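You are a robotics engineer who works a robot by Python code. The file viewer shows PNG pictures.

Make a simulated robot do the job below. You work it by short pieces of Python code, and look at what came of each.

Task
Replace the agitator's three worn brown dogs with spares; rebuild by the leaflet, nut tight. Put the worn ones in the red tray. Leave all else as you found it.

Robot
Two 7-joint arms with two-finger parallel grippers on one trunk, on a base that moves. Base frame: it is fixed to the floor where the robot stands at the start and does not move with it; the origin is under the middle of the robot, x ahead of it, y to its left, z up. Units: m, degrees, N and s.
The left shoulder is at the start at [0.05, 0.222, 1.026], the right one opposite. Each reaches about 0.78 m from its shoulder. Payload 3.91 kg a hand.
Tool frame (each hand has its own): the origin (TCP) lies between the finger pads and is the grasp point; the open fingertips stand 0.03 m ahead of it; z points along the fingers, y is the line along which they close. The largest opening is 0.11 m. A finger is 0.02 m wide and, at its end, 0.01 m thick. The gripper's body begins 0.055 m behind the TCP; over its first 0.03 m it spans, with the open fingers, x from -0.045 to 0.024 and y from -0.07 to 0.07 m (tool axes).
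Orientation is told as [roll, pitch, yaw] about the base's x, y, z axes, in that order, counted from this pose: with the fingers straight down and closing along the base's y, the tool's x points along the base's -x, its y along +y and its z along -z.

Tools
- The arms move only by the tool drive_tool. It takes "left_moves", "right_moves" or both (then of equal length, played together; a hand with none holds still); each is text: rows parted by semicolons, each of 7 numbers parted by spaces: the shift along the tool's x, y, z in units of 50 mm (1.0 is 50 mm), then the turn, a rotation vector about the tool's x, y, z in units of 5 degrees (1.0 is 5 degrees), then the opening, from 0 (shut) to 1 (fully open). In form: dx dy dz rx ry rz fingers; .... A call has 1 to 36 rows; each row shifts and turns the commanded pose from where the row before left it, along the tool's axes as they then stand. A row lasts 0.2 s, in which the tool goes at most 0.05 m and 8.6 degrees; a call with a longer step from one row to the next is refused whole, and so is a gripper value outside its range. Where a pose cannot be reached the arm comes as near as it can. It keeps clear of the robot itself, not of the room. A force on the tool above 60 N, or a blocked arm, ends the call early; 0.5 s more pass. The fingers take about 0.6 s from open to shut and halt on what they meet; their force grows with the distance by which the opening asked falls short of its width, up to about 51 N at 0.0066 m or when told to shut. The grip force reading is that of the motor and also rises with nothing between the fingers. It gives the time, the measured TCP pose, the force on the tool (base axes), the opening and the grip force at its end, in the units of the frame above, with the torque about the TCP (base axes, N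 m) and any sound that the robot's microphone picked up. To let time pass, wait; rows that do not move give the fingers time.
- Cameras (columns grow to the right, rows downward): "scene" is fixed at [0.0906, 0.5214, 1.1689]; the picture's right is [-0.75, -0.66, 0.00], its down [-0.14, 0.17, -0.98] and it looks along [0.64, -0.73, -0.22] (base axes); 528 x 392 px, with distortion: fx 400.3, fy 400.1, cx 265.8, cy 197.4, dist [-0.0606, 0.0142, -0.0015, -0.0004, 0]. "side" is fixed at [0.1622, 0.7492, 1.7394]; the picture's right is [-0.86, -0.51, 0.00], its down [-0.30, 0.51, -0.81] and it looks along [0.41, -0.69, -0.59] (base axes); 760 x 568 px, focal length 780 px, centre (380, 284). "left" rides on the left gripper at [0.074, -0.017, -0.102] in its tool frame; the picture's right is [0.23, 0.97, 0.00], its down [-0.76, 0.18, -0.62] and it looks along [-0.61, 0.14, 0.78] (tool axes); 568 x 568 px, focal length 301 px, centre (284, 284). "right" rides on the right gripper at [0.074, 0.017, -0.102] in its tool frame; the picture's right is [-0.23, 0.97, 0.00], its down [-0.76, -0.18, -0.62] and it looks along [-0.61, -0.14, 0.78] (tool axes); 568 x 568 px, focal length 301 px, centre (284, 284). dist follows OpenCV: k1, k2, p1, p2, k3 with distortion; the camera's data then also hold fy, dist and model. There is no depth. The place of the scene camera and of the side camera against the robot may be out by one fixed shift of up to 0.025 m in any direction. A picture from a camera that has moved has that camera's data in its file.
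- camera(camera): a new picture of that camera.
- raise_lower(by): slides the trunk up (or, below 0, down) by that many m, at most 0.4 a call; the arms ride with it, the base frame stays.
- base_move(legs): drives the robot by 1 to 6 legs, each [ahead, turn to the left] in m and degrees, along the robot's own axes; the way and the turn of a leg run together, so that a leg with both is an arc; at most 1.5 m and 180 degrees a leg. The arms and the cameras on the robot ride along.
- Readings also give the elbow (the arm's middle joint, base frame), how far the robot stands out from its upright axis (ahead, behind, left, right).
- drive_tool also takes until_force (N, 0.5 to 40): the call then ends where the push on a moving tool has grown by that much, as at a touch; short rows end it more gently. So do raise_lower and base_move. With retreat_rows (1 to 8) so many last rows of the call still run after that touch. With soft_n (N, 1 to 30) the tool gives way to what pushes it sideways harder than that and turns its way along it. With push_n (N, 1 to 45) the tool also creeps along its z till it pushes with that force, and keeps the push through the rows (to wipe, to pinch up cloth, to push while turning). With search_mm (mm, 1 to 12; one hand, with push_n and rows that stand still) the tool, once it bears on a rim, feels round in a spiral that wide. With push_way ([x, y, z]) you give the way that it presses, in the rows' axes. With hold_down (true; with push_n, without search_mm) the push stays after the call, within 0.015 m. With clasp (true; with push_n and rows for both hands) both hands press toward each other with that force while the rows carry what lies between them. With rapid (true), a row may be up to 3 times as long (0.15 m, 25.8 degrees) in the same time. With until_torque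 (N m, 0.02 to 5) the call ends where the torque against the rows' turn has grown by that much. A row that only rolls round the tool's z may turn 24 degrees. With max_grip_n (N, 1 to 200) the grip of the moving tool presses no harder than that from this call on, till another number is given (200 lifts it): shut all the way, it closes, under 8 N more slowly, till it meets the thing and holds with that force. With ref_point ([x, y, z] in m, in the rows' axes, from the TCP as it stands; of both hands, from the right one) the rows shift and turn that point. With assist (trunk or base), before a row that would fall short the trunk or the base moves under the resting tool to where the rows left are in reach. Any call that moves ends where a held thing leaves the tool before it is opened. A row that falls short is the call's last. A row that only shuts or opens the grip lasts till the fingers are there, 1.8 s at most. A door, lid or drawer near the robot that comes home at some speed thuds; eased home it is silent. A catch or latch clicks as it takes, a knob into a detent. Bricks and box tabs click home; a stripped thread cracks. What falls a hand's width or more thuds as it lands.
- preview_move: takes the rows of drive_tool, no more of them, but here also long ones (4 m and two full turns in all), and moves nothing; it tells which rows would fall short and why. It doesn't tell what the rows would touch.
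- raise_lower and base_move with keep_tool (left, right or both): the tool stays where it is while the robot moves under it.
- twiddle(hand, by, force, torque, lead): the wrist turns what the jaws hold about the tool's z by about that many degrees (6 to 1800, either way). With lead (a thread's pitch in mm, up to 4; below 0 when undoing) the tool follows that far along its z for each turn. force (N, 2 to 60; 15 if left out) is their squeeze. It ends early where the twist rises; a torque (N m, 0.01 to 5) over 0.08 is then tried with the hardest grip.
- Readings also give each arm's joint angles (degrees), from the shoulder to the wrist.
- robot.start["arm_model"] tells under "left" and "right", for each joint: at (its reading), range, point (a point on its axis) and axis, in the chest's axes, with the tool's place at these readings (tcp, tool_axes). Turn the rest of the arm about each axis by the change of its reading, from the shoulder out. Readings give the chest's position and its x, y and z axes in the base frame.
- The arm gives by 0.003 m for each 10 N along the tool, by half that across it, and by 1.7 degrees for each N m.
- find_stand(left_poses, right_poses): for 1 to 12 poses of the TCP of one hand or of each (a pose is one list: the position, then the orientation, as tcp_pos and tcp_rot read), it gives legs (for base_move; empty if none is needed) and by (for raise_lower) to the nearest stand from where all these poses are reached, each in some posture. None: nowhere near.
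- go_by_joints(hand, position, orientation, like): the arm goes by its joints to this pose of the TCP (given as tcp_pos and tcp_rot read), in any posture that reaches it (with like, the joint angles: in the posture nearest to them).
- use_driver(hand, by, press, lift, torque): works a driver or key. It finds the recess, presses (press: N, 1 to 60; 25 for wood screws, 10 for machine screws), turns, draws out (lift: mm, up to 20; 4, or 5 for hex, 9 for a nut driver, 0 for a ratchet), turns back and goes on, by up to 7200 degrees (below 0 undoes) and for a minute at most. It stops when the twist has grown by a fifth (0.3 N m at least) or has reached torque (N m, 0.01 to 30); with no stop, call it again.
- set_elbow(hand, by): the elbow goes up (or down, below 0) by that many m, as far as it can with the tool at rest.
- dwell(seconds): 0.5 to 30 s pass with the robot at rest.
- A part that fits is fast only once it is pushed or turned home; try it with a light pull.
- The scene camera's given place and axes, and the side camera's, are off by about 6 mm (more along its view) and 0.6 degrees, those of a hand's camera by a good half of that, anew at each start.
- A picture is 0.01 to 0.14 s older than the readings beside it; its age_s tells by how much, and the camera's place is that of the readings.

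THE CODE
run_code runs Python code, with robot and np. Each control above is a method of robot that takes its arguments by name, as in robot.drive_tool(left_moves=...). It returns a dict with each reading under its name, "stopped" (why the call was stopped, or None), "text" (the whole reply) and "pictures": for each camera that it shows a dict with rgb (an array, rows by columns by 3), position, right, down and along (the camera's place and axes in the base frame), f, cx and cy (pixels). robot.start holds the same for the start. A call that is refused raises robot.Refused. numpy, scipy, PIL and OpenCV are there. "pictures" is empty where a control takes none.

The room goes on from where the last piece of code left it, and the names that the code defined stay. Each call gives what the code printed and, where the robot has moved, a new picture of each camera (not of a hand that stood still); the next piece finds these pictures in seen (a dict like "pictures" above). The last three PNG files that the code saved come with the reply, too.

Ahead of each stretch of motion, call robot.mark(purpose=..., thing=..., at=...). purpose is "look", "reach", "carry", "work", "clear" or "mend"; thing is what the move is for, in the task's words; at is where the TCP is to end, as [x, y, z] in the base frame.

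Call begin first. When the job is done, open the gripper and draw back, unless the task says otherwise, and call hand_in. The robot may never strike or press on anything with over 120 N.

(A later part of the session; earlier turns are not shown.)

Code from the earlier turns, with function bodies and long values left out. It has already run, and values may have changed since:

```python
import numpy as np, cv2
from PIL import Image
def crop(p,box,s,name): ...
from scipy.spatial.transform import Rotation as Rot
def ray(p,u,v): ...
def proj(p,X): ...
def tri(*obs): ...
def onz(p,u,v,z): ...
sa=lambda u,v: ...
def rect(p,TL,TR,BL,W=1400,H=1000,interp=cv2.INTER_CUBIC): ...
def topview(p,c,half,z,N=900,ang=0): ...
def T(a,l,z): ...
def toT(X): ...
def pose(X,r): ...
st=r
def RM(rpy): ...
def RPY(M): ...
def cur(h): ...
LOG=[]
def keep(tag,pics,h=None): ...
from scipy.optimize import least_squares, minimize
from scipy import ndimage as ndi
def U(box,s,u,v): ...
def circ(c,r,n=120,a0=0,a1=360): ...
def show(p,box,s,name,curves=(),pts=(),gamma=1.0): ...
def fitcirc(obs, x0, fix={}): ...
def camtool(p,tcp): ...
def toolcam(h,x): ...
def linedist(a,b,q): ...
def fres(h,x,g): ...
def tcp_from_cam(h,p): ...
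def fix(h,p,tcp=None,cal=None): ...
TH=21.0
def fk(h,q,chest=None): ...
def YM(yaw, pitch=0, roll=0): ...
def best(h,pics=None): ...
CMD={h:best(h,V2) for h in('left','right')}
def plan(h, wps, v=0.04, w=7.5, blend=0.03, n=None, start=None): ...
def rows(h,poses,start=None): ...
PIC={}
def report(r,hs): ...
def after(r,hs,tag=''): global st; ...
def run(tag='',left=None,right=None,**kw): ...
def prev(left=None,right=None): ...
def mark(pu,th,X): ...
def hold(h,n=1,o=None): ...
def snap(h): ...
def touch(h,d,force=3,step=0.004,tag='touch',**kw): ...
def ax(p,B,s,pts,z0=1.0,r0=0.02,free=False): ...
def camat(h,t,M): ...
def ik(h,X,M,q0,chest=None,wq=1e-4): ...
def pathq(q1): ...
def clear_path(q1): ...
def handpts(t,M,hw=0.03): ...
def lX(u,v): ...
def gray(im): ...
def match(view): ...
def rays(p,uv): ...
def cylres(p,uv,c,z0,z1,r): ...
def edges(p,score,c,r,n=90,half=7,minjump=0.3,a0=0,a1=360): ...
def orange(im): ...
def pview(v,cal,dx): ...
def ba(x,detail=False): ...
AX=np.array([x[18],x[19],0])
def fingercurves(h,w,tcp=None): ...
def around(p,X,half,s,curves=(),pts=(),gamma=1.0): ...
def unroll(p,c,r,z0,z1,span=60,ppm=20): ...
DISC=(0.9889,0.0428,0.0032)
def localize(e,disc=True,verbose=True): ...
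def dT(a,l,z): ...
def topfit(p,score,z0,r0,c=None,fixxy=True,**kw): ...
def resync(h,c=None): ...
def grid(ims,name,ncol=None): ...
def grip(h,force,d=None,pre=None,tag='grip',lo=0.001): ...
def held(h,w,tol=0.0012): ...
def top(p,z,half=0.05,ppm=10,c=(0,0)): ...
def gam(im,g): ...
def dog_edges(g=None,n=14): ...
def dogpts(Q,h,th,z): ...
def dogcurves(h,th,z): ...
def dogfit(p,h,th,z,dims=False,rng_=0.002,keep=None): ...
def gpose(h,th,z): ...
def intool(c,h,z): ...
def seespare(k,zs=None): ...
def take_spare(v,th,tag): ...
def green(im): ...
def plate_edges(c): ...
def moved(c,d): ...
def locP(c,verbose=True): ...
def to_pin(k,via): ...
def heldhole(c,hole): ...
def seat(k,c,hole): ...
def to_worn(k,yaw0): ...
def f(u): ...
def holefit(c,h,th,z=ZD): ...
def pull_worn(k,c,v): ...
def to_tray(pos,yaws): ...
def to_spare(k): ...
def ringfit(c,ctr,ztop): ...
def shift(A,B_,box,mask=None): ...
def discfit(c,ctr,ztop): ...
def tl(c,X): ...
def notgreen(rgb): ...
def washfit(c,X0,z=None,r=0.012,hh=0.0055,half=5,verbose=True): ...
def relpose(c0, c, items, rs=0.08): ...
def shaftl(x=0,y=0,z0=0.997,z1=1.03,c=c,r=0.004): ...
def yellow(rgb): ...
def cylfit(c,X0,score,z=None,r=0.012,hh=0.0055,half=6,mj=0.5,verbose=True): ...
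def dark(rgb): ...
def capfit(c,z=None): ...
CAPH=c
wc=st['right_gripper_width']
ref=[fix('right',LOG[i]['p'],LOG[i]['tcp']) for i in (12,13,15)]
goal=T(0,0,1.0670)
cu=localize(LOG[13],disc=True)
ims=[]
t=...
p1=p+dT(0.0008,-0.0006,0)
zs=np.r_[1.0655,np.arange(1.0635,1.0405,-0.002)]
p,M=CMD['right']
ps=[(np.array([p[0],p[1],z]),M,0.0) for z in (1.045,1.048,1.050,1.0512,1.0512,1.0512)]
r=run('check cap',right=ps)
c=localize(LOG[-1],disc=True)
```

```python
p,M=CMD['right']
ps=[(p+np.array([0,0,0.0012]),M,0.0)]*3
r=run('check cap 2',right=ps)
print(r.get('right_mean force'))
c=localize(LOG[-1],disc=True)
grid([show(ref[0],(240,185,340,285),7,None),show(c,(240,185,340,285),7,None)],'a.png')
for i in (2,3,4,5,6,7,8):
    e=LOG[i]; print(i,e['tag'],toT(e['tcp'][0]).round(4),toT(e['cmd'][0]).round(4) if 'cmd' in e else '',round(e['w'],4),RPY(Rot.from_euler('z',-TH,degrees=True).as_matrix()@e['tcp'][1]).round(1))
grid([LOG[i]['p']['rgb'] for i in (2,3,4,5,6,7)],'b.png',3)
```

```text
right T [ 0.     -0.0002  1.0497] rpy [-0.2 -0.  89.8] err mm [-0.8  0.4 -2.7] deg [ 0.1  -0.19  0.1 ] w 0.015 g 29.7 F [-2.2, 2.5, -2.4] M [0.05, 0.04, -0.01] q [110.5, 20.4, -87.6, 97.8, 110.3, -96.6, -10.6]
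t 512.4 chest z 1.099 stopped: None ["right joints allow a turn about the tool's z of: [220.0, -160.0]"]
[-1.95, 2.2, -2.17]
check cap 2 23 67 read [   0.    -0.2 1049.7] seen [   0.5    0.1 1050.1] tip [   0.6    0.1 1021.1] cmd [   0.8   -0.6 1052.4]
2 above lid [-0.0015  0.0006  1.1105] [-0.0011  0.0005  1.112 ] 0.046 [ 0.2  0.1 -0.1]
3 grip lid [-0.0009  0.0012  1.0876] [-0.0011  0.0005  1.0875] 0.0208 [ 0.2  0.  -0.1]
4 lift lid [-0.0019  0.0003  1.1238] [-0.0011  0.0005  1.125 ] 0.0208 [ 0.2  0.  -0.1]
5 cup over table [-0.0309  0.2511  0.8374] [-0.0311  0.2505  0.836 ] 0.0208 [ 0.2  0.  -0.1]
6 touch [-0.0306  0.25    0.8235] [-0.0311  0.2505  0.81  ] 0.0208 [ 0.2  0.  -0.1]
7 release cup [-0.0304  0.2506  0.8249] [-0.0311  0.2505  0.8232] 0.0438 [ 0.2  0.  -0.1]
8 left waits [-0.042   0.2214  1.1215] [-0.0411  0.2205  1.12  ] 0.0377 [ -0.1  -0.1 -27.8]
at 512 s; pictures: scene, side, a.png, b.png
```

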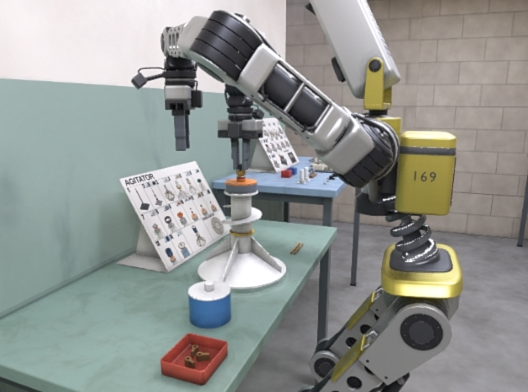

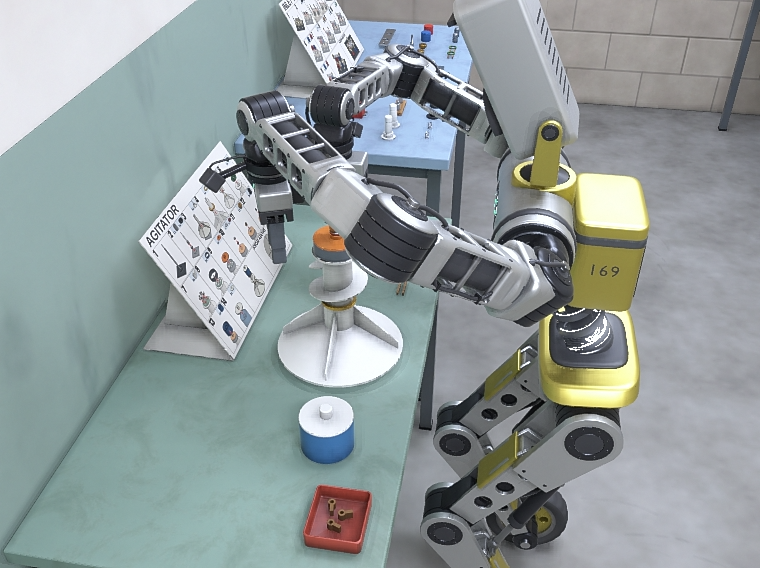

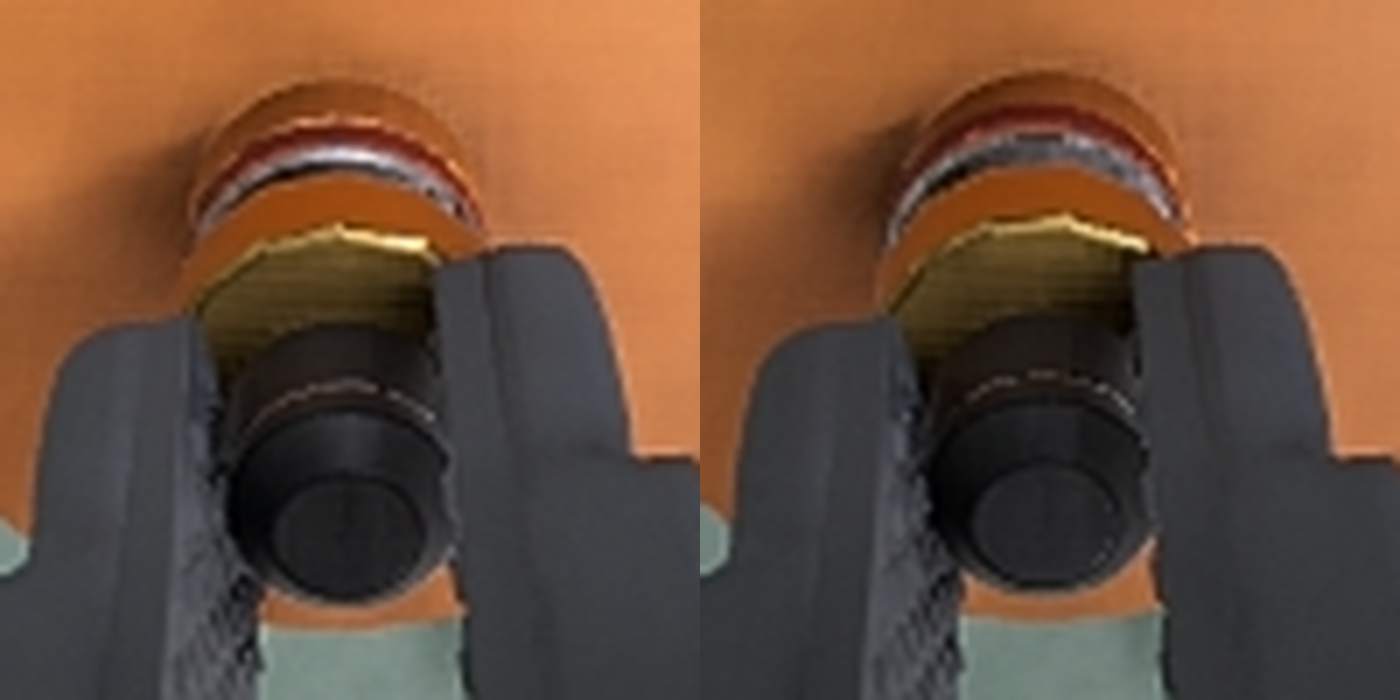

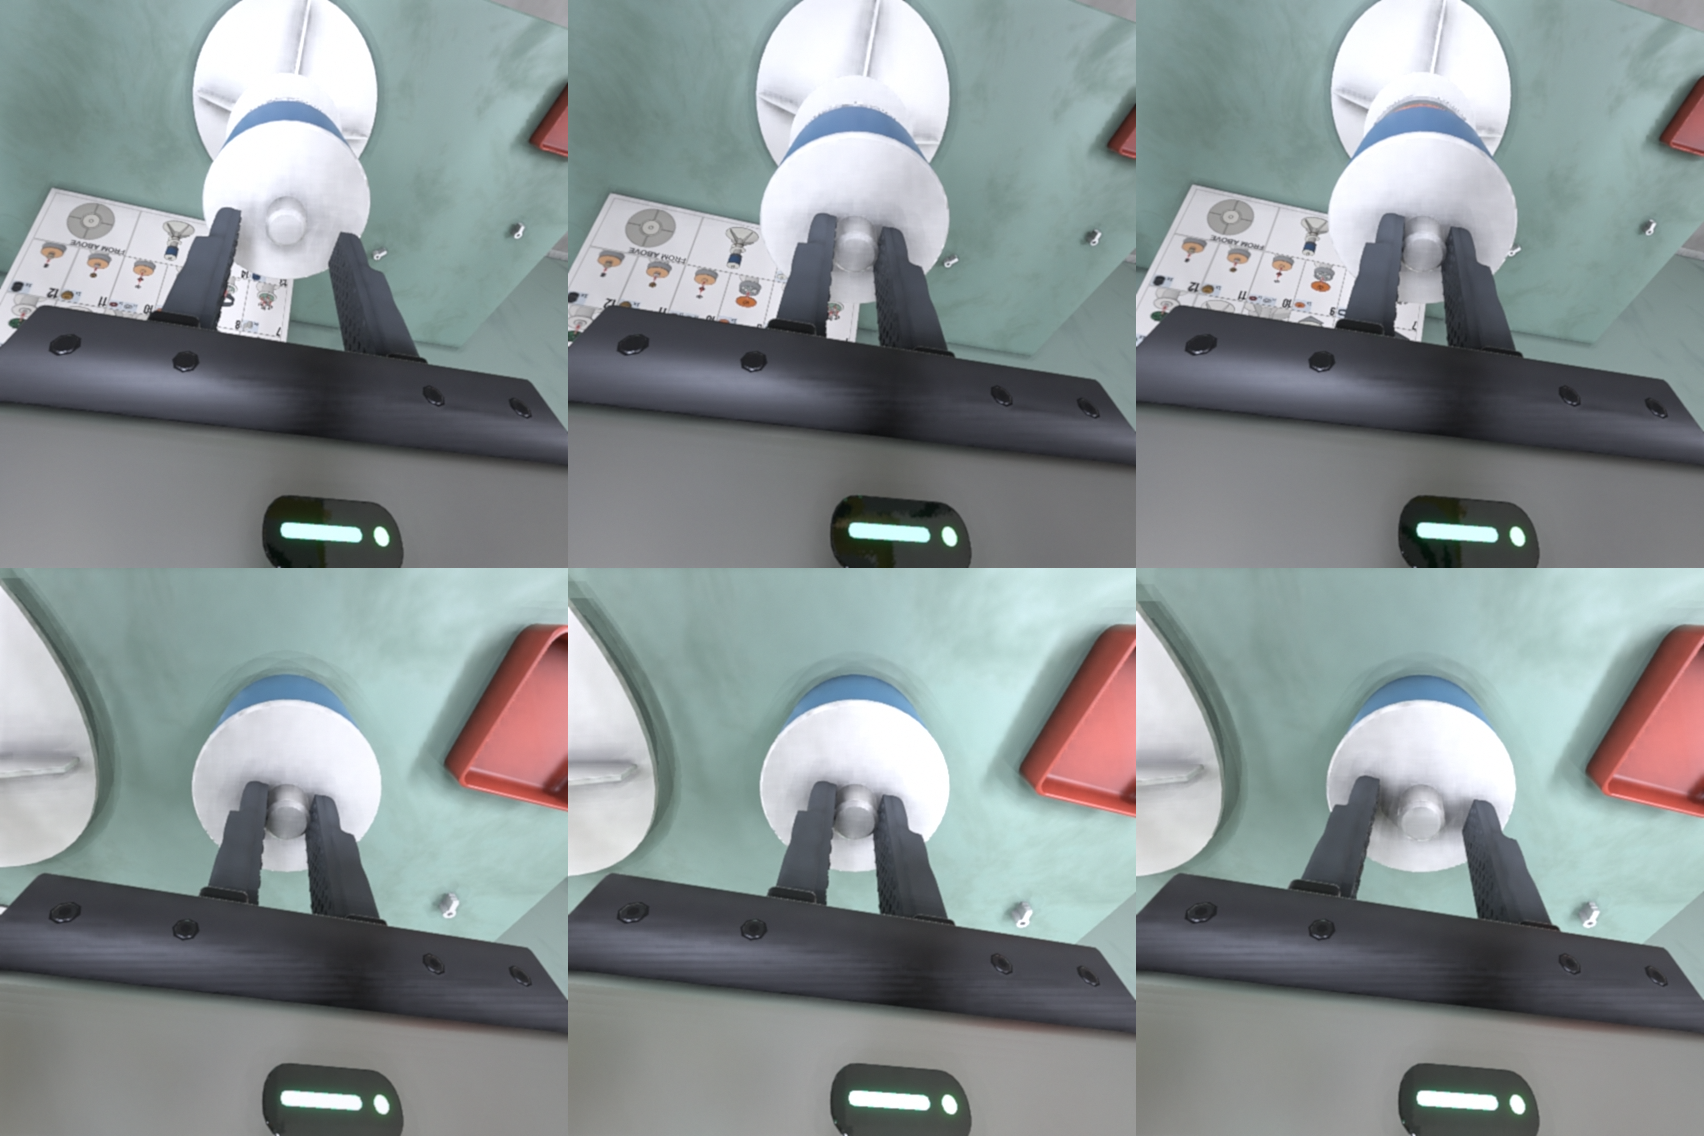

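```python
p,M=CMD['right']
p0=p+dT(-0.0004,0.0004,-0.0012)
end=T(-0.04,-0.26,1.10)
mark('clear','black cap',end)
r=run('release cap 2',right=[(p0,M,0.0),(p0,M,0.30),(p0,M,0.30)])
CAP2=PIC['right']
ps=plan('right',[(T(0,0,1.095),None,0.32),(end,None,0.4)],v=0.04,blend=0.02)
t=prev(right=ps); assert 'every row' in t
r=run('right clear',right=ps)
cl=snap('left')
CUPX=T(-0.0305,0.2505,0)
for yaw in (202,180,225,270):
    ps=plan('left',[(T(-0.0305,0.2505,0.92),YM(yaw),0.4),(T(-0.0305,0.2505,0.8232),None,None),(T(-0.0305,0.2505,0.95),None,None),(T(-0.02,0.15,1.18),None,None),(T(0,0,1.18),None,None),(T(0,0,1.087),None,None)],v=0.045,w=8)
    print(yaw,len(ps)); prev(left=ps)
grid([show(CAP2,(220,160,360,300),5,None),around(cl,T(0,0,1.0),70,5)[0]],'a.png')
```

```text
right T [ 0.0001 -0.0003  1.0497] rpy [-0.2 -0.  89.8] err mm [-0.3 -0.1 -1.5] deg [ 0.09 -0.18  0.09] w 0.033 g 0.2 F [0.4, -0.4, -0.6] M [-0.03, -0.02, 0.0] q [110.5, 20.3, -87.6, 97.7, 110.2, -96.6, -10.6]
t 513.3 chest z 1.099 stopped: None ["right joints allow a turn about the tool's z of: [220.0, -160.0]"]
every row is in reach
right T [-0.0413 -0.2603  1.0996] rpy [-0.1  0.1 90. ] err mm [-1.3 -0.3 -0.4] deg [-0.04 -0.13  0.31] w 0.0439 g 0.1 F [0.2, 0.6, 0.3] M [0.03, 0.0, 0.02] q [119.2, 65.5, -86.0, 111.9, 114.0, -113.1, -38.0]
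t 516.0 chest z 1.0991 stopped: None ["right joints allow a turn about the tool's z of: [210.0, -130.0]"]
202 22
every row is in reach
180 22
every row is in reach
225 22
every row is in reach
270 25
every row is in reach
at 516 s; pictures: scene, right, side, a.png
```

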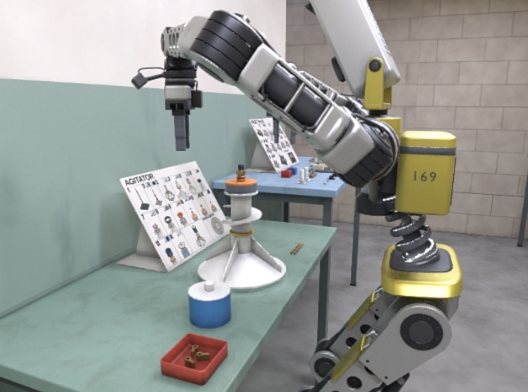

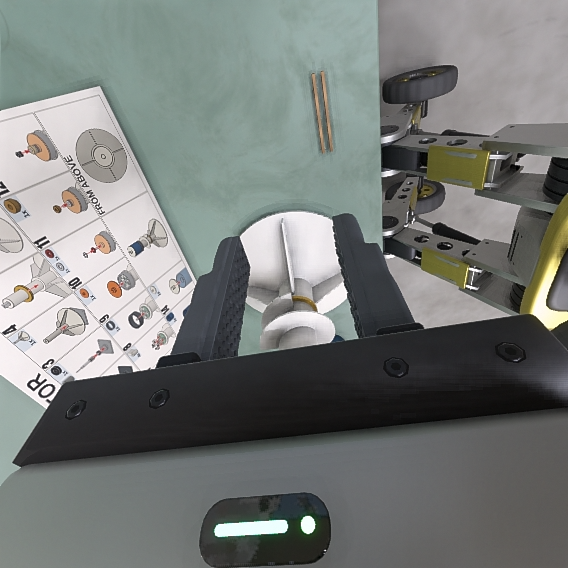

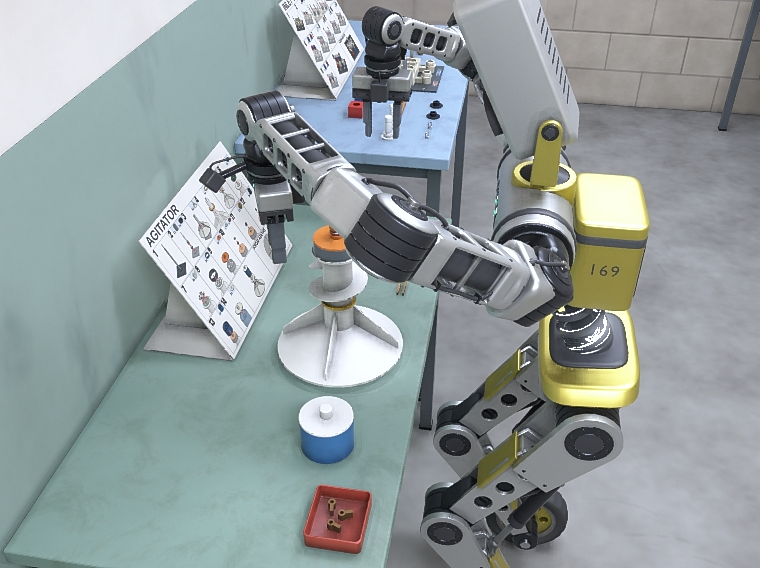

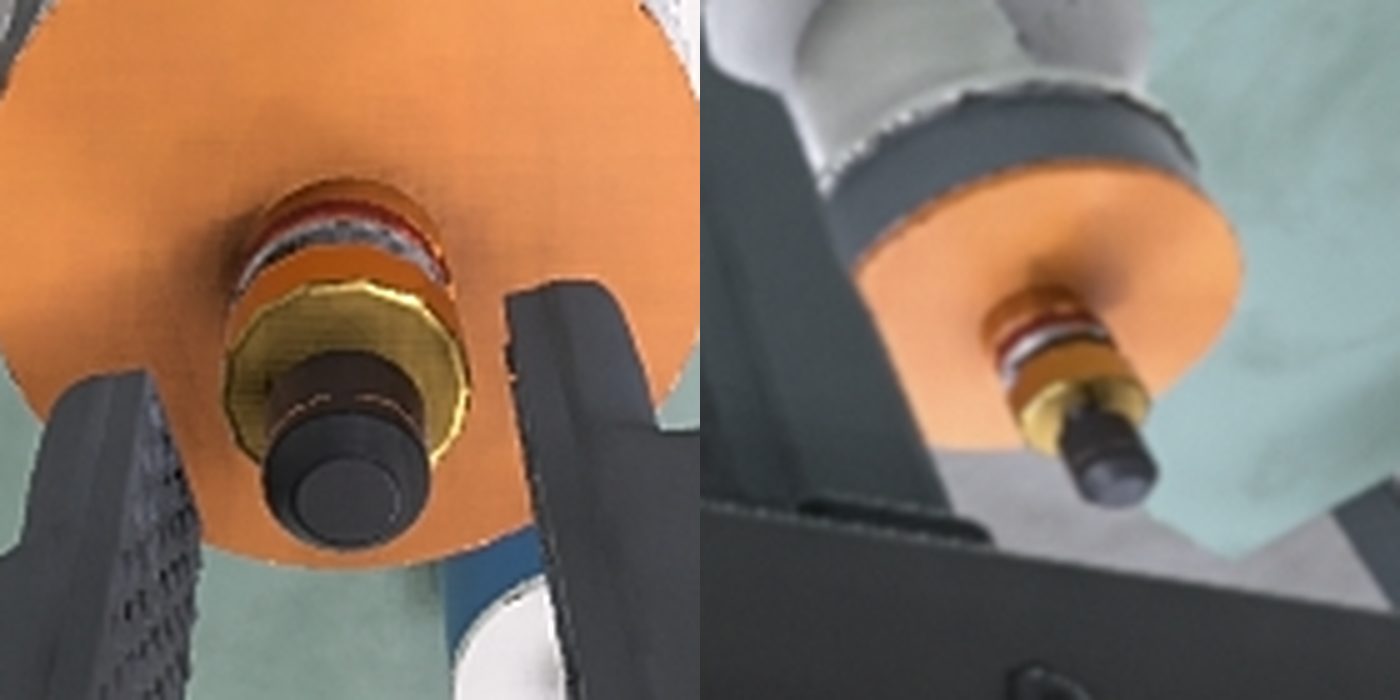

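```python
def whiteS(rgb):
    f=rgb.astype(float); return ndi.gaussian_filter(f[...,0]/60,0.4)
def lidfit(c,X0,z=None,r=None,verbose=True,half=5):
    X=np.array(X0,float);rr=r or 0.047
    for it in range(3):
        e=edges(c,whiteS(c['rgb']),X,rr,n=120,half=half,minjump=0.5)
        def f(u):
            zz=u[2] if z is None else z
            return np.r_[cylres(c,e,u[:2],zz-0.003,zz,u[3])/0.00015,(u[2]-X0[2])/0.01,(u[3]-(r or 0.047))/(0.00001 if r else 0.01)]
        s=least_squares(f,np.r_[X,rr],x_scale=1e-3,loss='cauchy');X=s.x[:3].copy();rr=s.x[3]
        if z is not None: X[2]=z
    if verbose: print('n',len(e),'res',np.median(abs(s.fun)).round(2),'r',rr.round(5),'T',toT(X)*1e3,'tool',tl(c,X)*1e3)
    return X
L0=T(-0.031,0.2505,0.7892)
c7=fix('left',LOG[7]['p'],LOG[7]['tcp'])
lidfit(c7,L0,z=0.7892); lidfit(c7,L0,r=0.047)
X=lidfit(cl,L0,z=0.7892)
for i in (2,3): 
    k=localize(LOG[i],disc=False); lidfit(k,T(0,0,1.0535),r=0.047)
goal=np.array([X[0],X[1],0.845])
ps=plan('left',[(goal+np.array([0,0,0.08]),YM(202),0.4),(goal,None,0.4)],v=0.04)
t=prev(left=ps); assert 'every row' in t and np.linalg.norm(X[:2]-L0[:2])<0.005
mark('reach','blue cup with lid',[X[0],X[1],0.8232])
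r=run('over cup',left=ps)
c=PIC['left']; X=lidfit(c,L0,z=0.7892); X2=lidfit(c,L0,r=0.047)
```

```text
n 94 res 0.33 r 0.04689 T [-29.2 250.6 789.2] tool [-1.5393 -0.6539 34.8642]
n 94 res 0.33 r 0.047 T [-29.1 250.7 788.9] tool [-1.7074 -0.6157 35.172 ]
n 120 res 0.67 r 0.04691 T [-30.2 251.1 789.2] tool [-51.1826 -55.5714 334.925 ]
above lid 36 0 read [  -0.9    0.6 1111. ] seen [  -0.8    0.3 1111.4] tip [  -0.8    0.4 1082.4] cmd [  -1.1    0.5 1112. ]
n 82 res 0.38 r 0.047 T [   0.7    0.6 1051.9] tool [-1.4906  0.0568 59.5226]
grip lid 23 0 read [  -1.2    0.4 1087.4] seen [  -1.1    0.7 1087.4] tip [  -1.1    0.8 1058.4] cmd [  -1.1    0.5 1087.5]
n 76 res 0.32 r 0.047 T [   0.2    0.9 1052.1] tool [-1.3875  0.1252 35.317 ]
every row is in reach
left T [-0.0314  0.2509  0.8449] rpy [   0.     0.1 -158. ] err mm [-1.2 -0.2 -0.1] deg [ 0.08 -0.1  -0.02] w 0.0439 g 0.0 F [0.8, -0.5, -0.2] M [0.0, 0.03, -0.01] q [108.0, 54.3, -124.3, 122.4, -91.7, 68.1, 87.0]
t 518.4 chest z 1.0972 stopped: None ["left joints allow a turn about the tool's z of: [250.0, -80.0]"]
n 99 res 0.44 r 0.04673 T [-30.6 250.4 789.2] tool [ 0.3736  0.8018 55.6993]
n 99 res 0.44 r 0.047 T [-30.9 250.1 788.3] tool [-0.0412  0.9074 56.5996]
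at 518 s; pictures: scene, left, side
```

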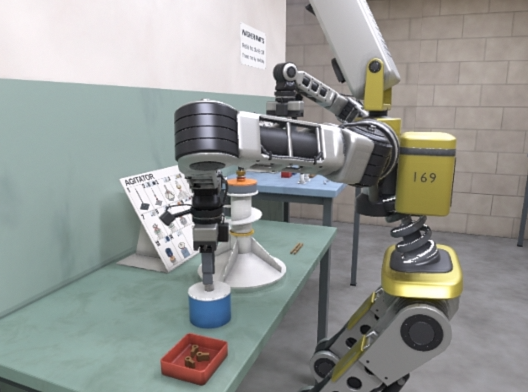

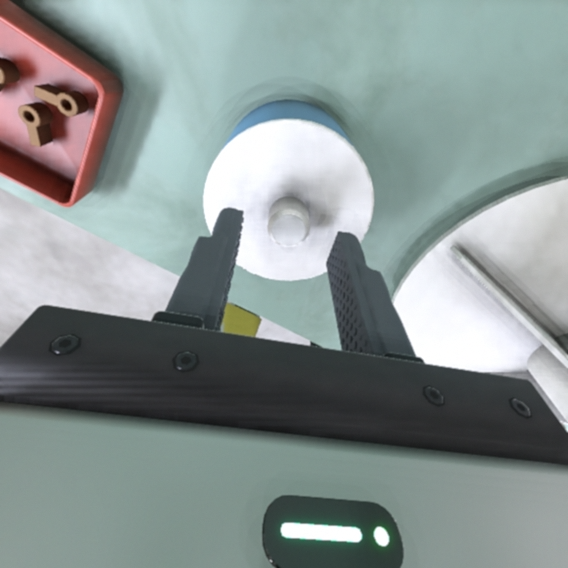

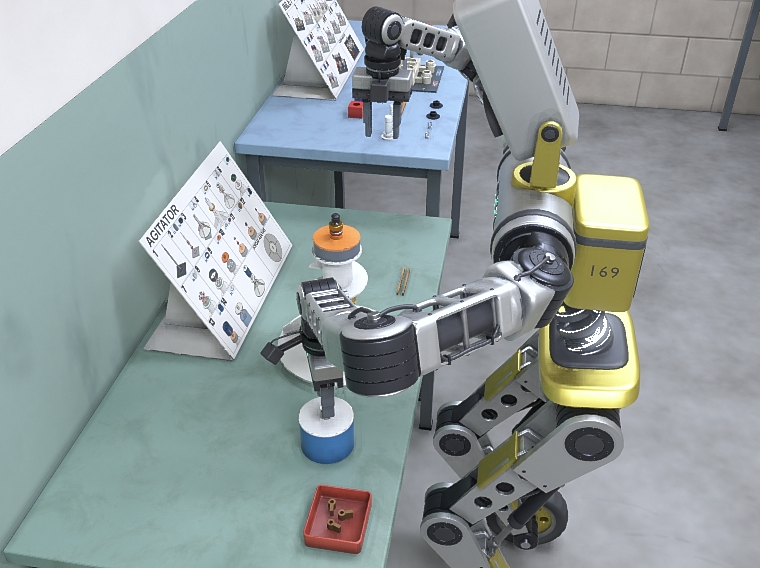

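```python
Image.fromarray(show(seen['scene'],(225,15,285,80),12,None)).save('b.png')
p,M=CMD['left']
d=M@np.array([0.0,0.0008,0.0217])
ps=plan('left',[(p+d,None,0.30)],v=0.015)
ps.append((ps[-1][0],ps[-1][1],0.0))
r=run('regrip lid',left=ps,max_grip_n=20)
c=PIC['left']; X2=lidfit(c,L0,r=0.047); LIN=tl(c,X2); LIDH=c; wl=st['left_gripper_width']
grid([show(fix('left',LOG[3]['p'],LOG[3]['tcp']),(170,90,400,320),3,None),show(c,(170,90,400,320),3,None)],'a.png')
```

```text
left T [-0.0295  0.2505  0.8236] rpy [   0.1    0.  -158.2] err mm [0.4 0.2 0.3] deg [-0.06 -0.1  -0.2 ] w 0.021 g 16.3 F [1.2, 1.3, 0.6] M [-0.03, 0.04, 0.02] q [104.7, 53.4, -125.1, 121.1, -94.6, 65.5, 87.6]
t 520.3 chest z 1.0972 stopped: None ["left joints allow a turn about the tool's z of: [260.0, -80.0]"]
n 96 res 0.37 r 0.047 T [-29.7 250.2 788.9] tool [-0.3565  0.2097 34.7562]
at 520 s; pictures: scene, left, side, b.png, a.png
```

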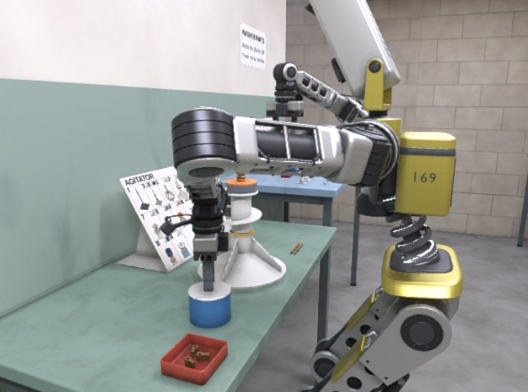

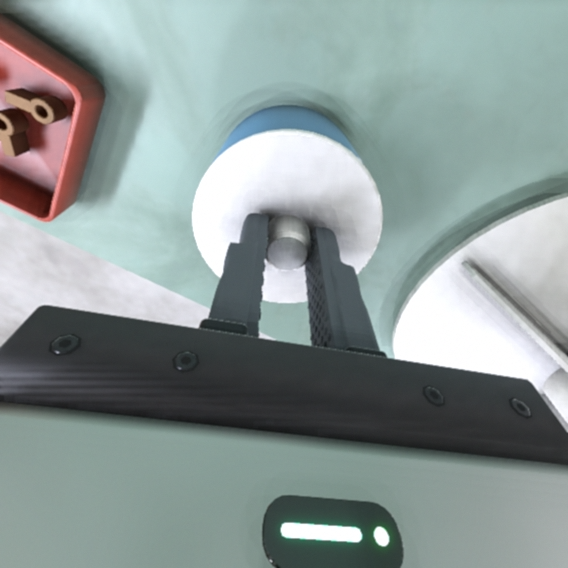

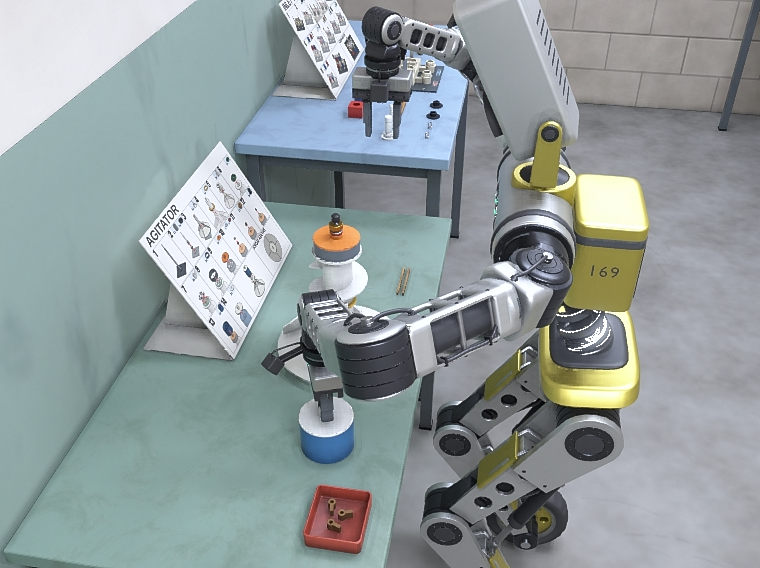

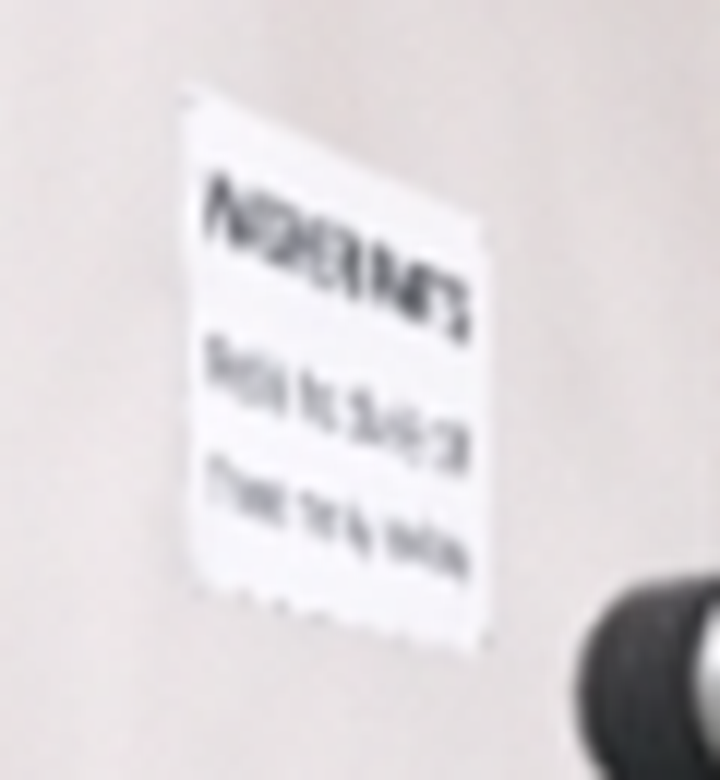

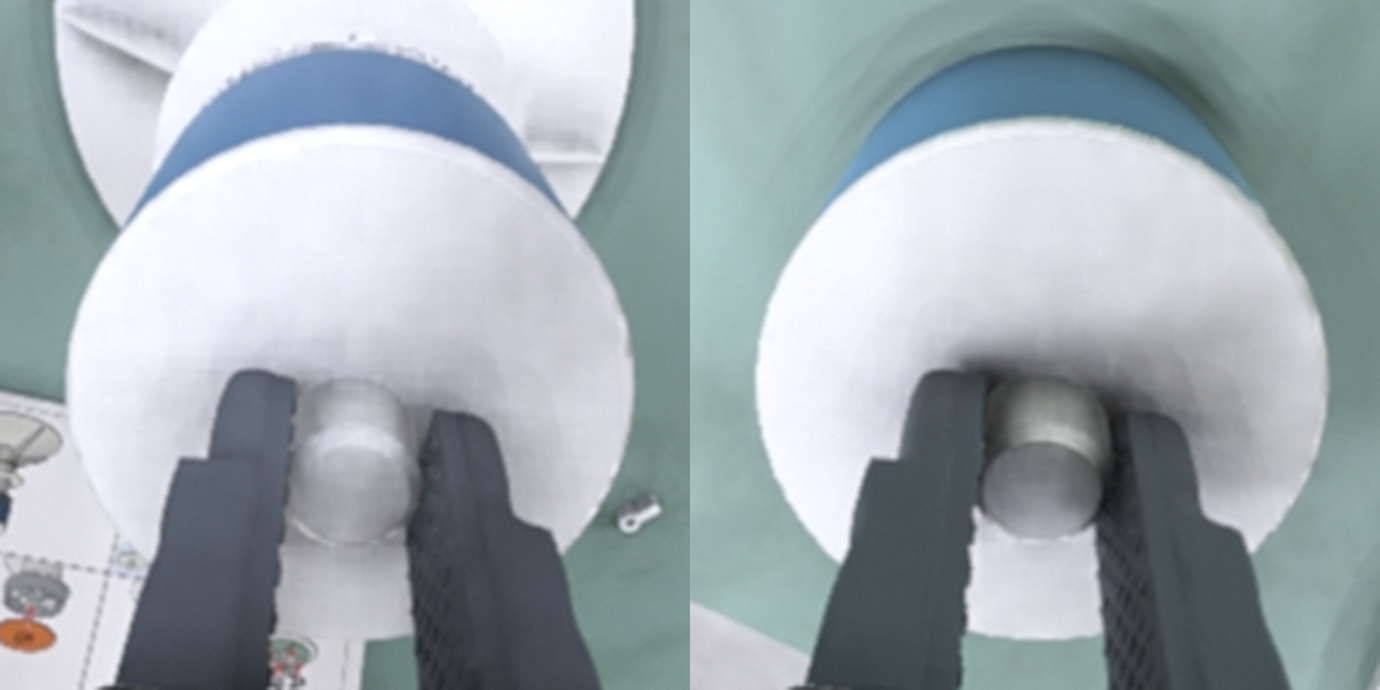

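```python
p,M=CMD['left']
off=YM(202)@np.array([LIN[0],LIN[1],0])
goal=T(0,0,1.150)-off
ps=plan('left',[(p+np.array([0,0,0.12]),YM(202),0),(T(-0.025,0.19,1.13),None,0),(T(-0.01,0.10,1.175),None,0),(goal+np.array([0,0,0.022]),None,0),(goal,None,0)],v=0.036,blend=0.035)
print(len(ps)); t=prev(left=ps); assert 'every row' in t
mark('carry','blue cup with lid',T(0,0,1.087))
r=run('cup over stack',left=ps); held('left',wl)
c=PIC['left']; X2=lidfit(c,c['tcp'][0]+c['tcp'][1]@LIN,r=0.047)
show(c,(190,40,390,240),7,'a.png',[circ(T(0,0,DISC[0]),DISC[1]),circ(T(0,0,0.9857),0.043),circ(X2-np.array([0,0,0.069]),0.047)])
sc=robot.camera(camera='scene')['pictures']['scene']
Image.fromarray(show(sc,(190,80,290,220),8,None)).save('b.png')
```

```text
17
every row is in reach
left T [-0.0013  0.0007  1.1513] rpy [   0.1   -0.  -158.1] err mm [-1.5  0.4  1.3] deg [-0.1  -0.05 -0.14] w 0.021 g 16.2 F [-0.4, 0.3, -1.1] M [-0.04, -0.03, -0.03] q [131.3, 5.7, -98.4, 75.7, -49.3, 96.7, 91.1]
t 524.3 chest z 1.0995 stopped: None ["left joints allow a turn about the tool's z of: [270.0, -110.0]"]
n 90 res 0.69 r 0.047 T [  -1.4    0.3 1116.5] tool [-0.2949  0.2343 34.8009]
at 524 s; pictures: scene, left, side, a.png, b.png
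```

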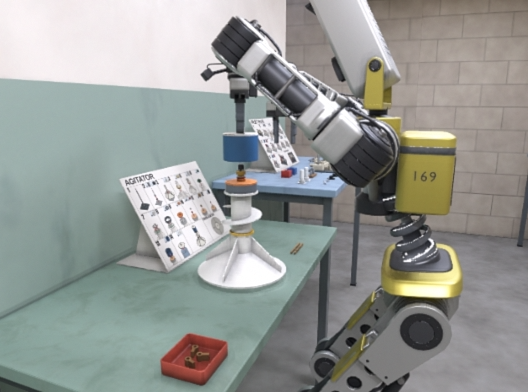

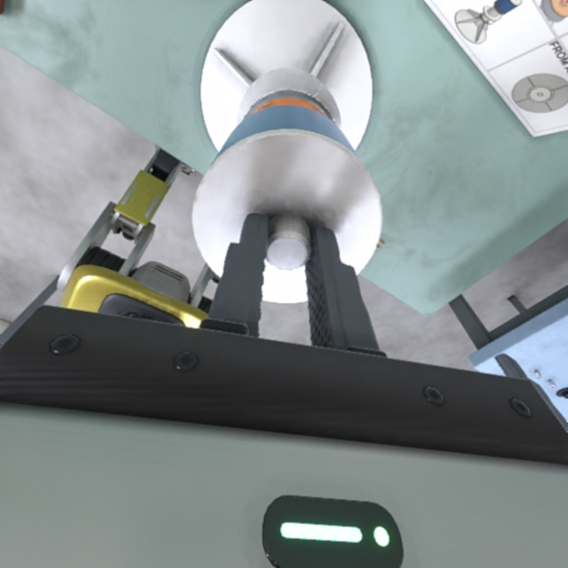

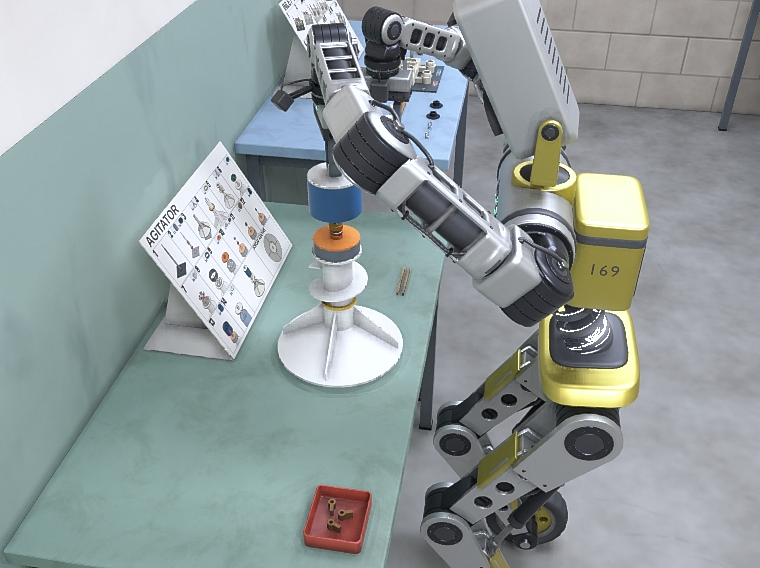

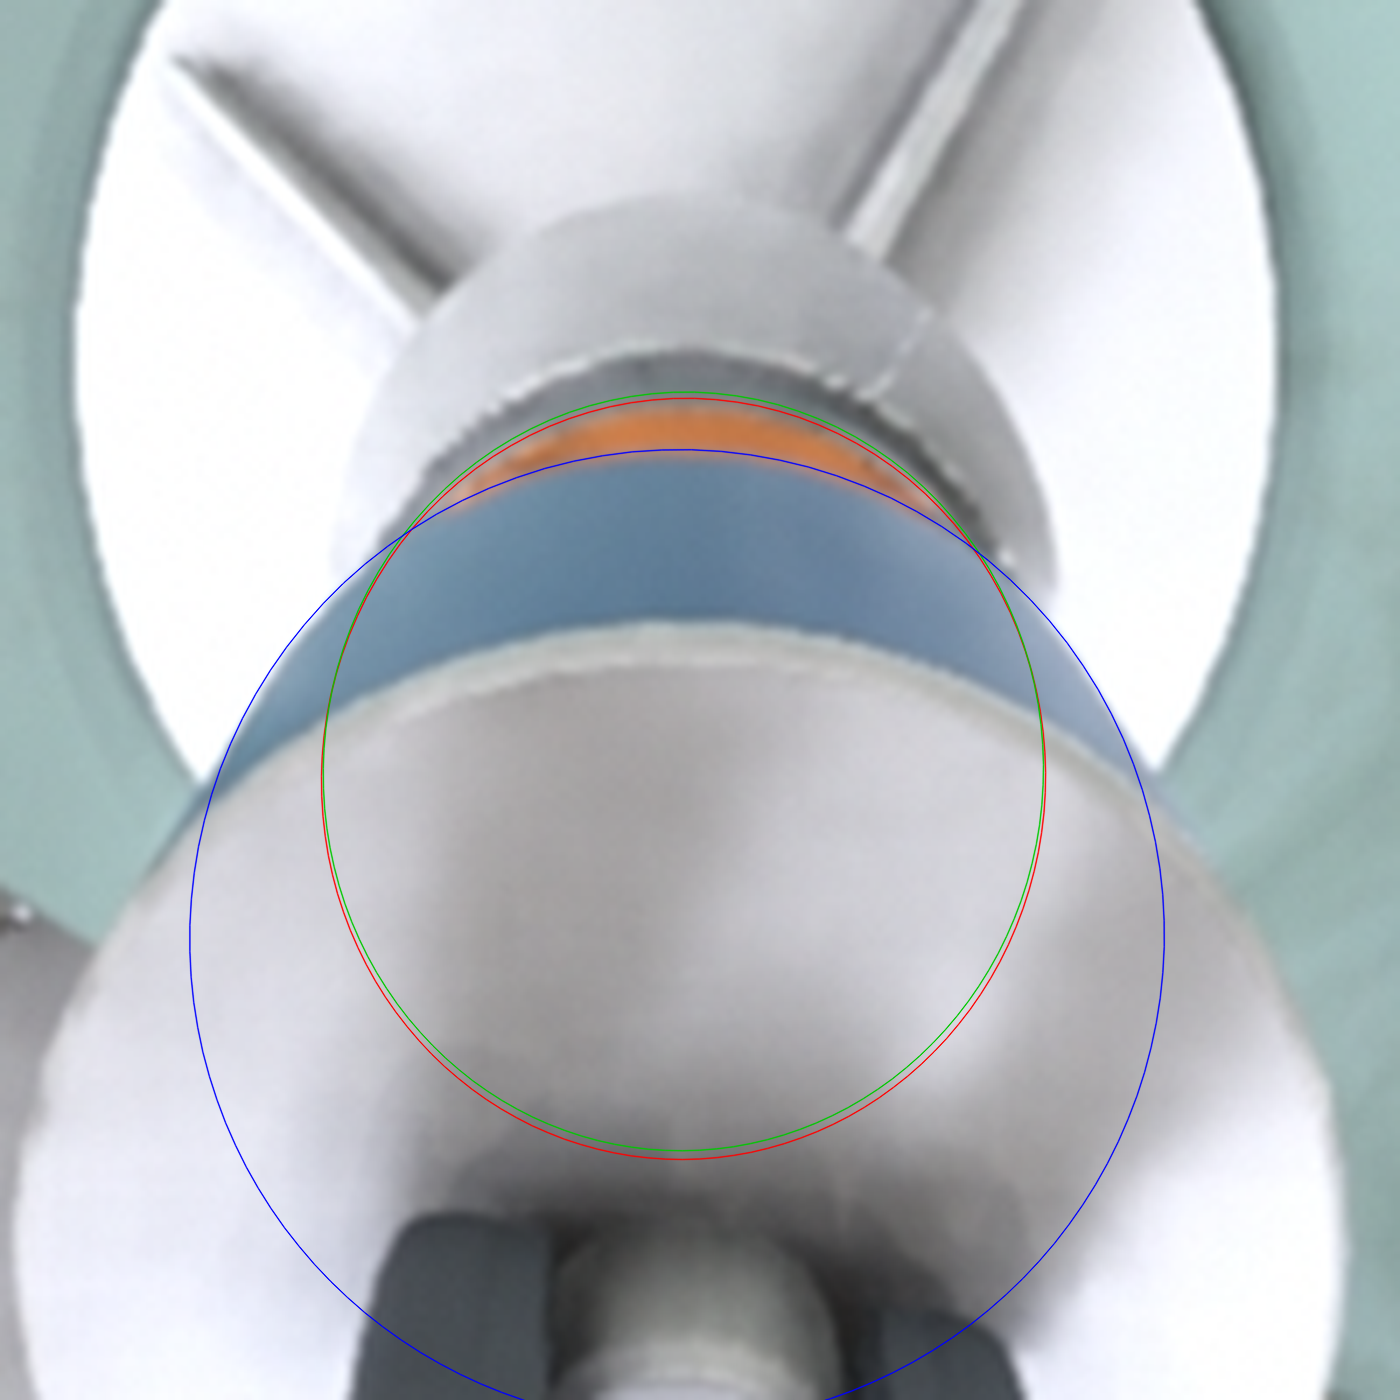

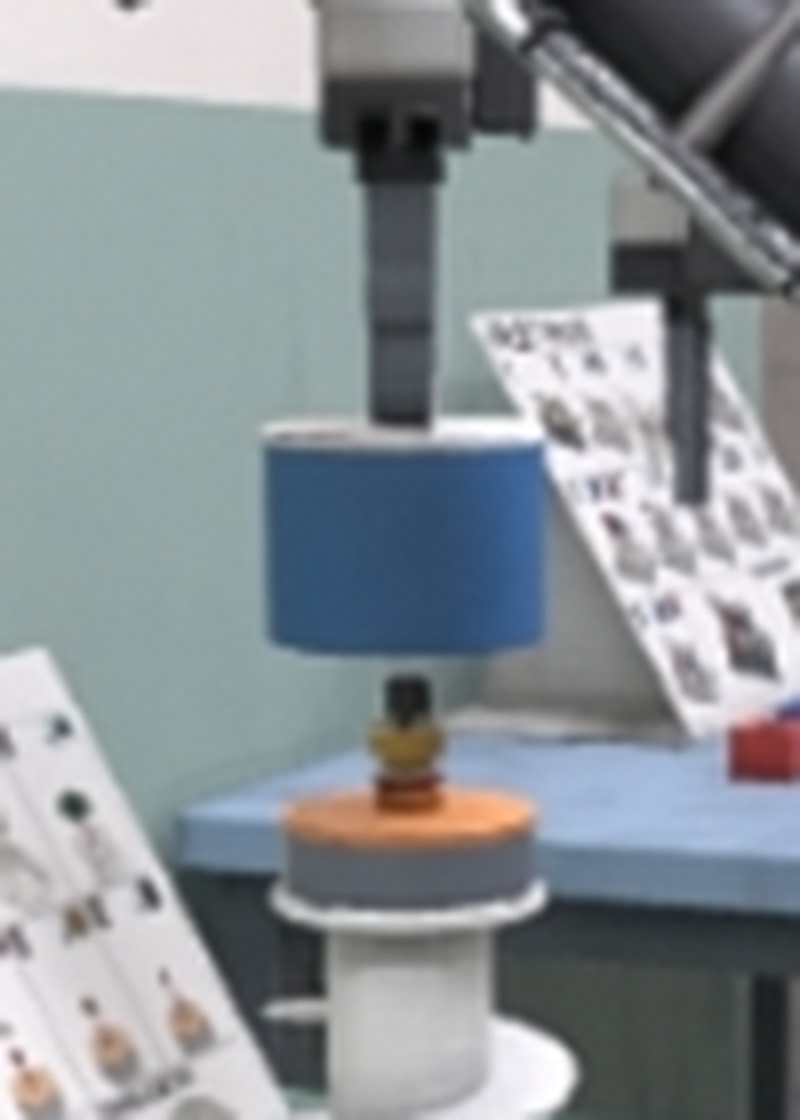

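```python
c=PIC['left']
def orangeS(rgb):
    f=rgb.astype(float); return ndi.gaussian_filter((f[...,0]-f[...,2])/60,0.4)
def discarc(c):
    e=edges(c,orangeS(c['rgb']),T(0,0,0.9875),0.0428,n=240,half=3.5,minjump=0.6)
    s=least_squares(lambda u:cylres(c,e,u,DISC[0]-DISC[2],DISC[0],DISC[1])/0.00015,AX[:2],x_scale=1e-3,loss='cauchy')
    return np.r_[s.x,DISC[0]],len(e)
D,n=discarc(c); print('disc',toT(D)*1e3,n)
# cup's lower rim
def blueS(rgb):
    f=rgb.astype(float); return ndi.gaussian_filter((f[...,2]-f[...,0])/40,0.4)
def cupbot(c,X,r=None):
    B=X-np.array([0,0,0.069])
    e=edges(c,blueS(c['rgb']),B,0.0465,n=240,half=4,minjump=0.4)
    s=least_squares(lambda u:np.r_[cylres(c,e,u[:2],B[2],B[2]+0.066,u[2])/0.00015,(u[2]-(r or 0.047))/(1e-5 if r else 0.01)],np.r_[B[:2],0.047],x_scale=1e-3,loss='cauchy')
    Y=np.r_[s.x[:2],B[2]];print('cup bottom',len(e),toT(Y)*1e3,'r',s.x[2].round(5),'rel lid',(toT(Y)-toT(X))*1e3,'tool',tl(c,Y)*1e3);return Y
for k in (c7,LIDH,c):
    X=lidfit(k,k['tcp'][0]+k['tcp'][1]@LIN,r=0.047); cupbot(k,X); Y=cupbot(k,X,0.0466)
print('cup - disc',(toT(Y)-toT(D))*1e3,'lid - disc',(toT(X)-toT(D))*1e3)
c4=localize(LOG[4],disc=False); X4=lidfit(c4,c4['tcp'][0]+c4['tcp'][1]@LIN,r=0.047); Y4=cupbot(c4,X4,0.0466); D4,n=discarc(c4); print(n,toT(D4)*1e3)
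sd=robot.camera(camera='side')['pictures']['side']
Image.fromarray(show(sd,(295,155,380,280),9,None)).save('a.png')
```

```text
disc [ -1.   -0.7 988.9] 51
n 94 res 0.33 r 0.047 T [-29.1 250.7 788.9] tool [-1.7074 -0.6157 35.172 ]
cup bottom 81 [-28.2 250.9 719.9] r 0.04742 rel lid [  0.9   0.2 -69. ] tool [ -2.5035  -0.6236 104.1728]
cup bottom 81 [-28.3 250.9 719.9] r 0.0474 rel lid [  0.8   0.2 -69. ] tool [ -2.4716  -0.6309 104.1728]
n 96 res 0.37 r 0.047 T [-29.7 250.2 788.9] tool [-0.3565  0.2097 34.7562]
cup bottom 80 [-30.8 249.2 719.9] r 0.04783 rel lid [ -1.1  -1.  -69. ] tool [ -1.7633   0.5561 103.7563]
cup bottom 80 [-30.8 249.2 719.9] r 0.04781 rel lid [ -1.1  -1.  -69. ] tool [ -1.7364   0.5487 103.7563]
n 90 res 0.69 r 0.047 T [  -1.4    0.3 1116.5] tool [-0.2949  0.2343 34.8009]
cup bottom 82 [  -1.8   -0.2 1047.5] r 0.04725 rel lid [ -0.4  -0.5 -69. ] tool [ -0.7354   0.4478 103.8017]
cup bottom 82 [  -1.7   -0.2 1047.5] r 0.04723 rel lid [ -0.3  -0.5 -69. ] tool [ -0.7061   0.4396 103.8016]
cup - disc [-0.7  0.5 58.6] lid - disc [ -0.4   1.  127.6]
lift lid 33 0 read [  -1.6   -0.3 1124. ] seen [  -1.3    0.4 1124.2] tip [  -1.3    0.4 1095.3] cmd [  -1.1    0.5 1125. ]
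n 73 res 0.3 r 0.047 T [   0.1    0.6 1089. ] tool [-1.3731  0.1313 35.2863]
cup bottom 82 [   0.5    0.6 1020. ] r 0.04701 rel lid [  0.4   0.  -69. ] tool [ -1.7418  -0.081  104.2862]
7 [  1.8   1.  988.9]
at 524 s; pictures: a.png
```

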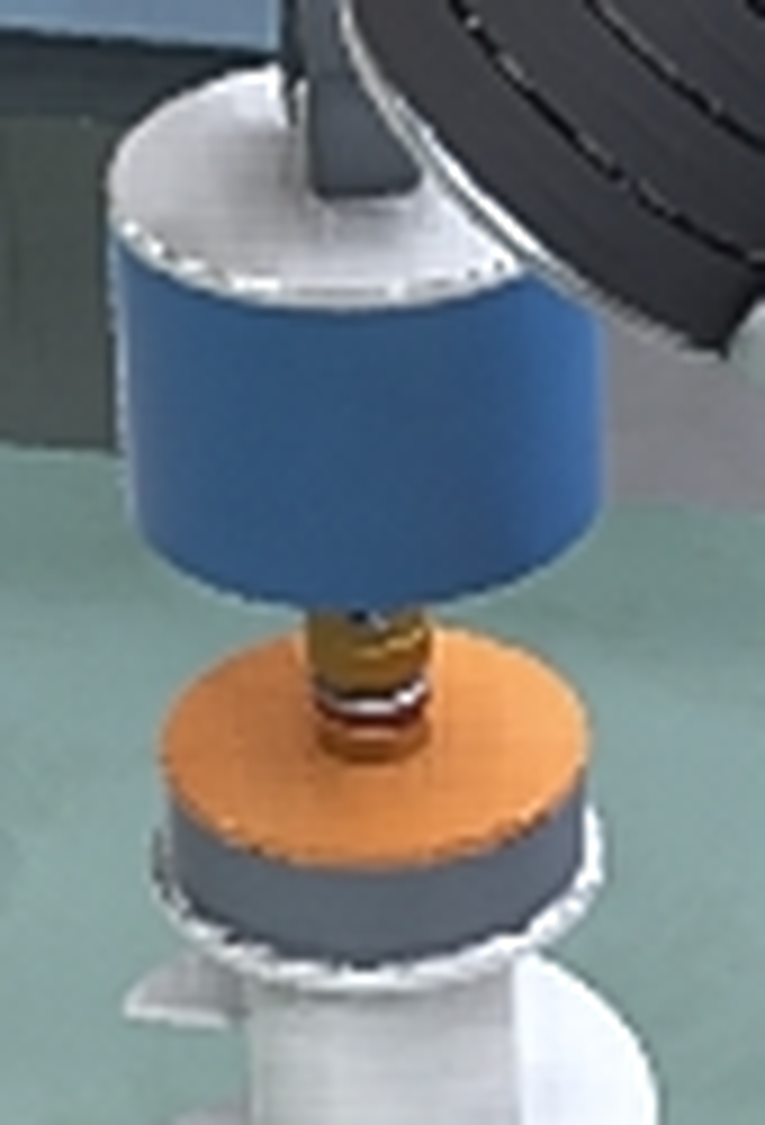

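```python
p,M=CMD['left']
p1=p+dT(0.0004,-0.0006,0)
zs=np.r_[np.arange(1.146,1.097,-0.005),np.arange(1.097,1.0815,-0.0025)]
ps=[(np.array([p1[0],p1[1],z]),M,0.0) for z in zs]
r=run('cup home',left=ps,until_force=5)
c=localize(LOG[-1],disc=False); X=lidfit(c,c['tcp'][0]+c['tcp'][1]@LIN,r=0.047)
sc=robot.camera(camera='scene')['pictures']['scene']
Image.fromarray(show(sc,(200,120,280,220),8,None)).save('b.png')
```

```text
left T [0.     0.0006 1.0877] rpy [   0.1   -0.  -158.1] err mm [-0.6  0.9  5.7] deg [-0.1  -0.08 -0.11] w 0.021 g 16.3 F [0.9, -0.1, 0.2] M [0.0, -0.02, -0.03] q [127.5, 7.2, -102.5, 84.6, -52.4, 87.6, 94.1]
t 528.4 chest z 1.099 stopped: stopped in row 17 (left hand): the force on the tool changed by as much as was asked; the commanded pose now lies on the row's line, as far along as the tool got ["left joints allow a turn about the tool's z of: [270.0, -110.0]", "stopped in row 17 (left hand): the force on the tool changed by as much as was asked; the commanded pose now lies on the row's line, as far along as the tool got"]
cup home 3 0 read [   0.     0.6 1087.7] seen [   0.1    1.4 1087.6] tip [   0.2    1.3 1058.7] cmd [   0.7   -0.3 1082. ]
n 86 res 0.8 r 0.047 T [  -0.1    1.  1052.8] tool [-0.303   0.1986 34.7881]
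at 528 s; pictures: scene, left, side, b.png
```

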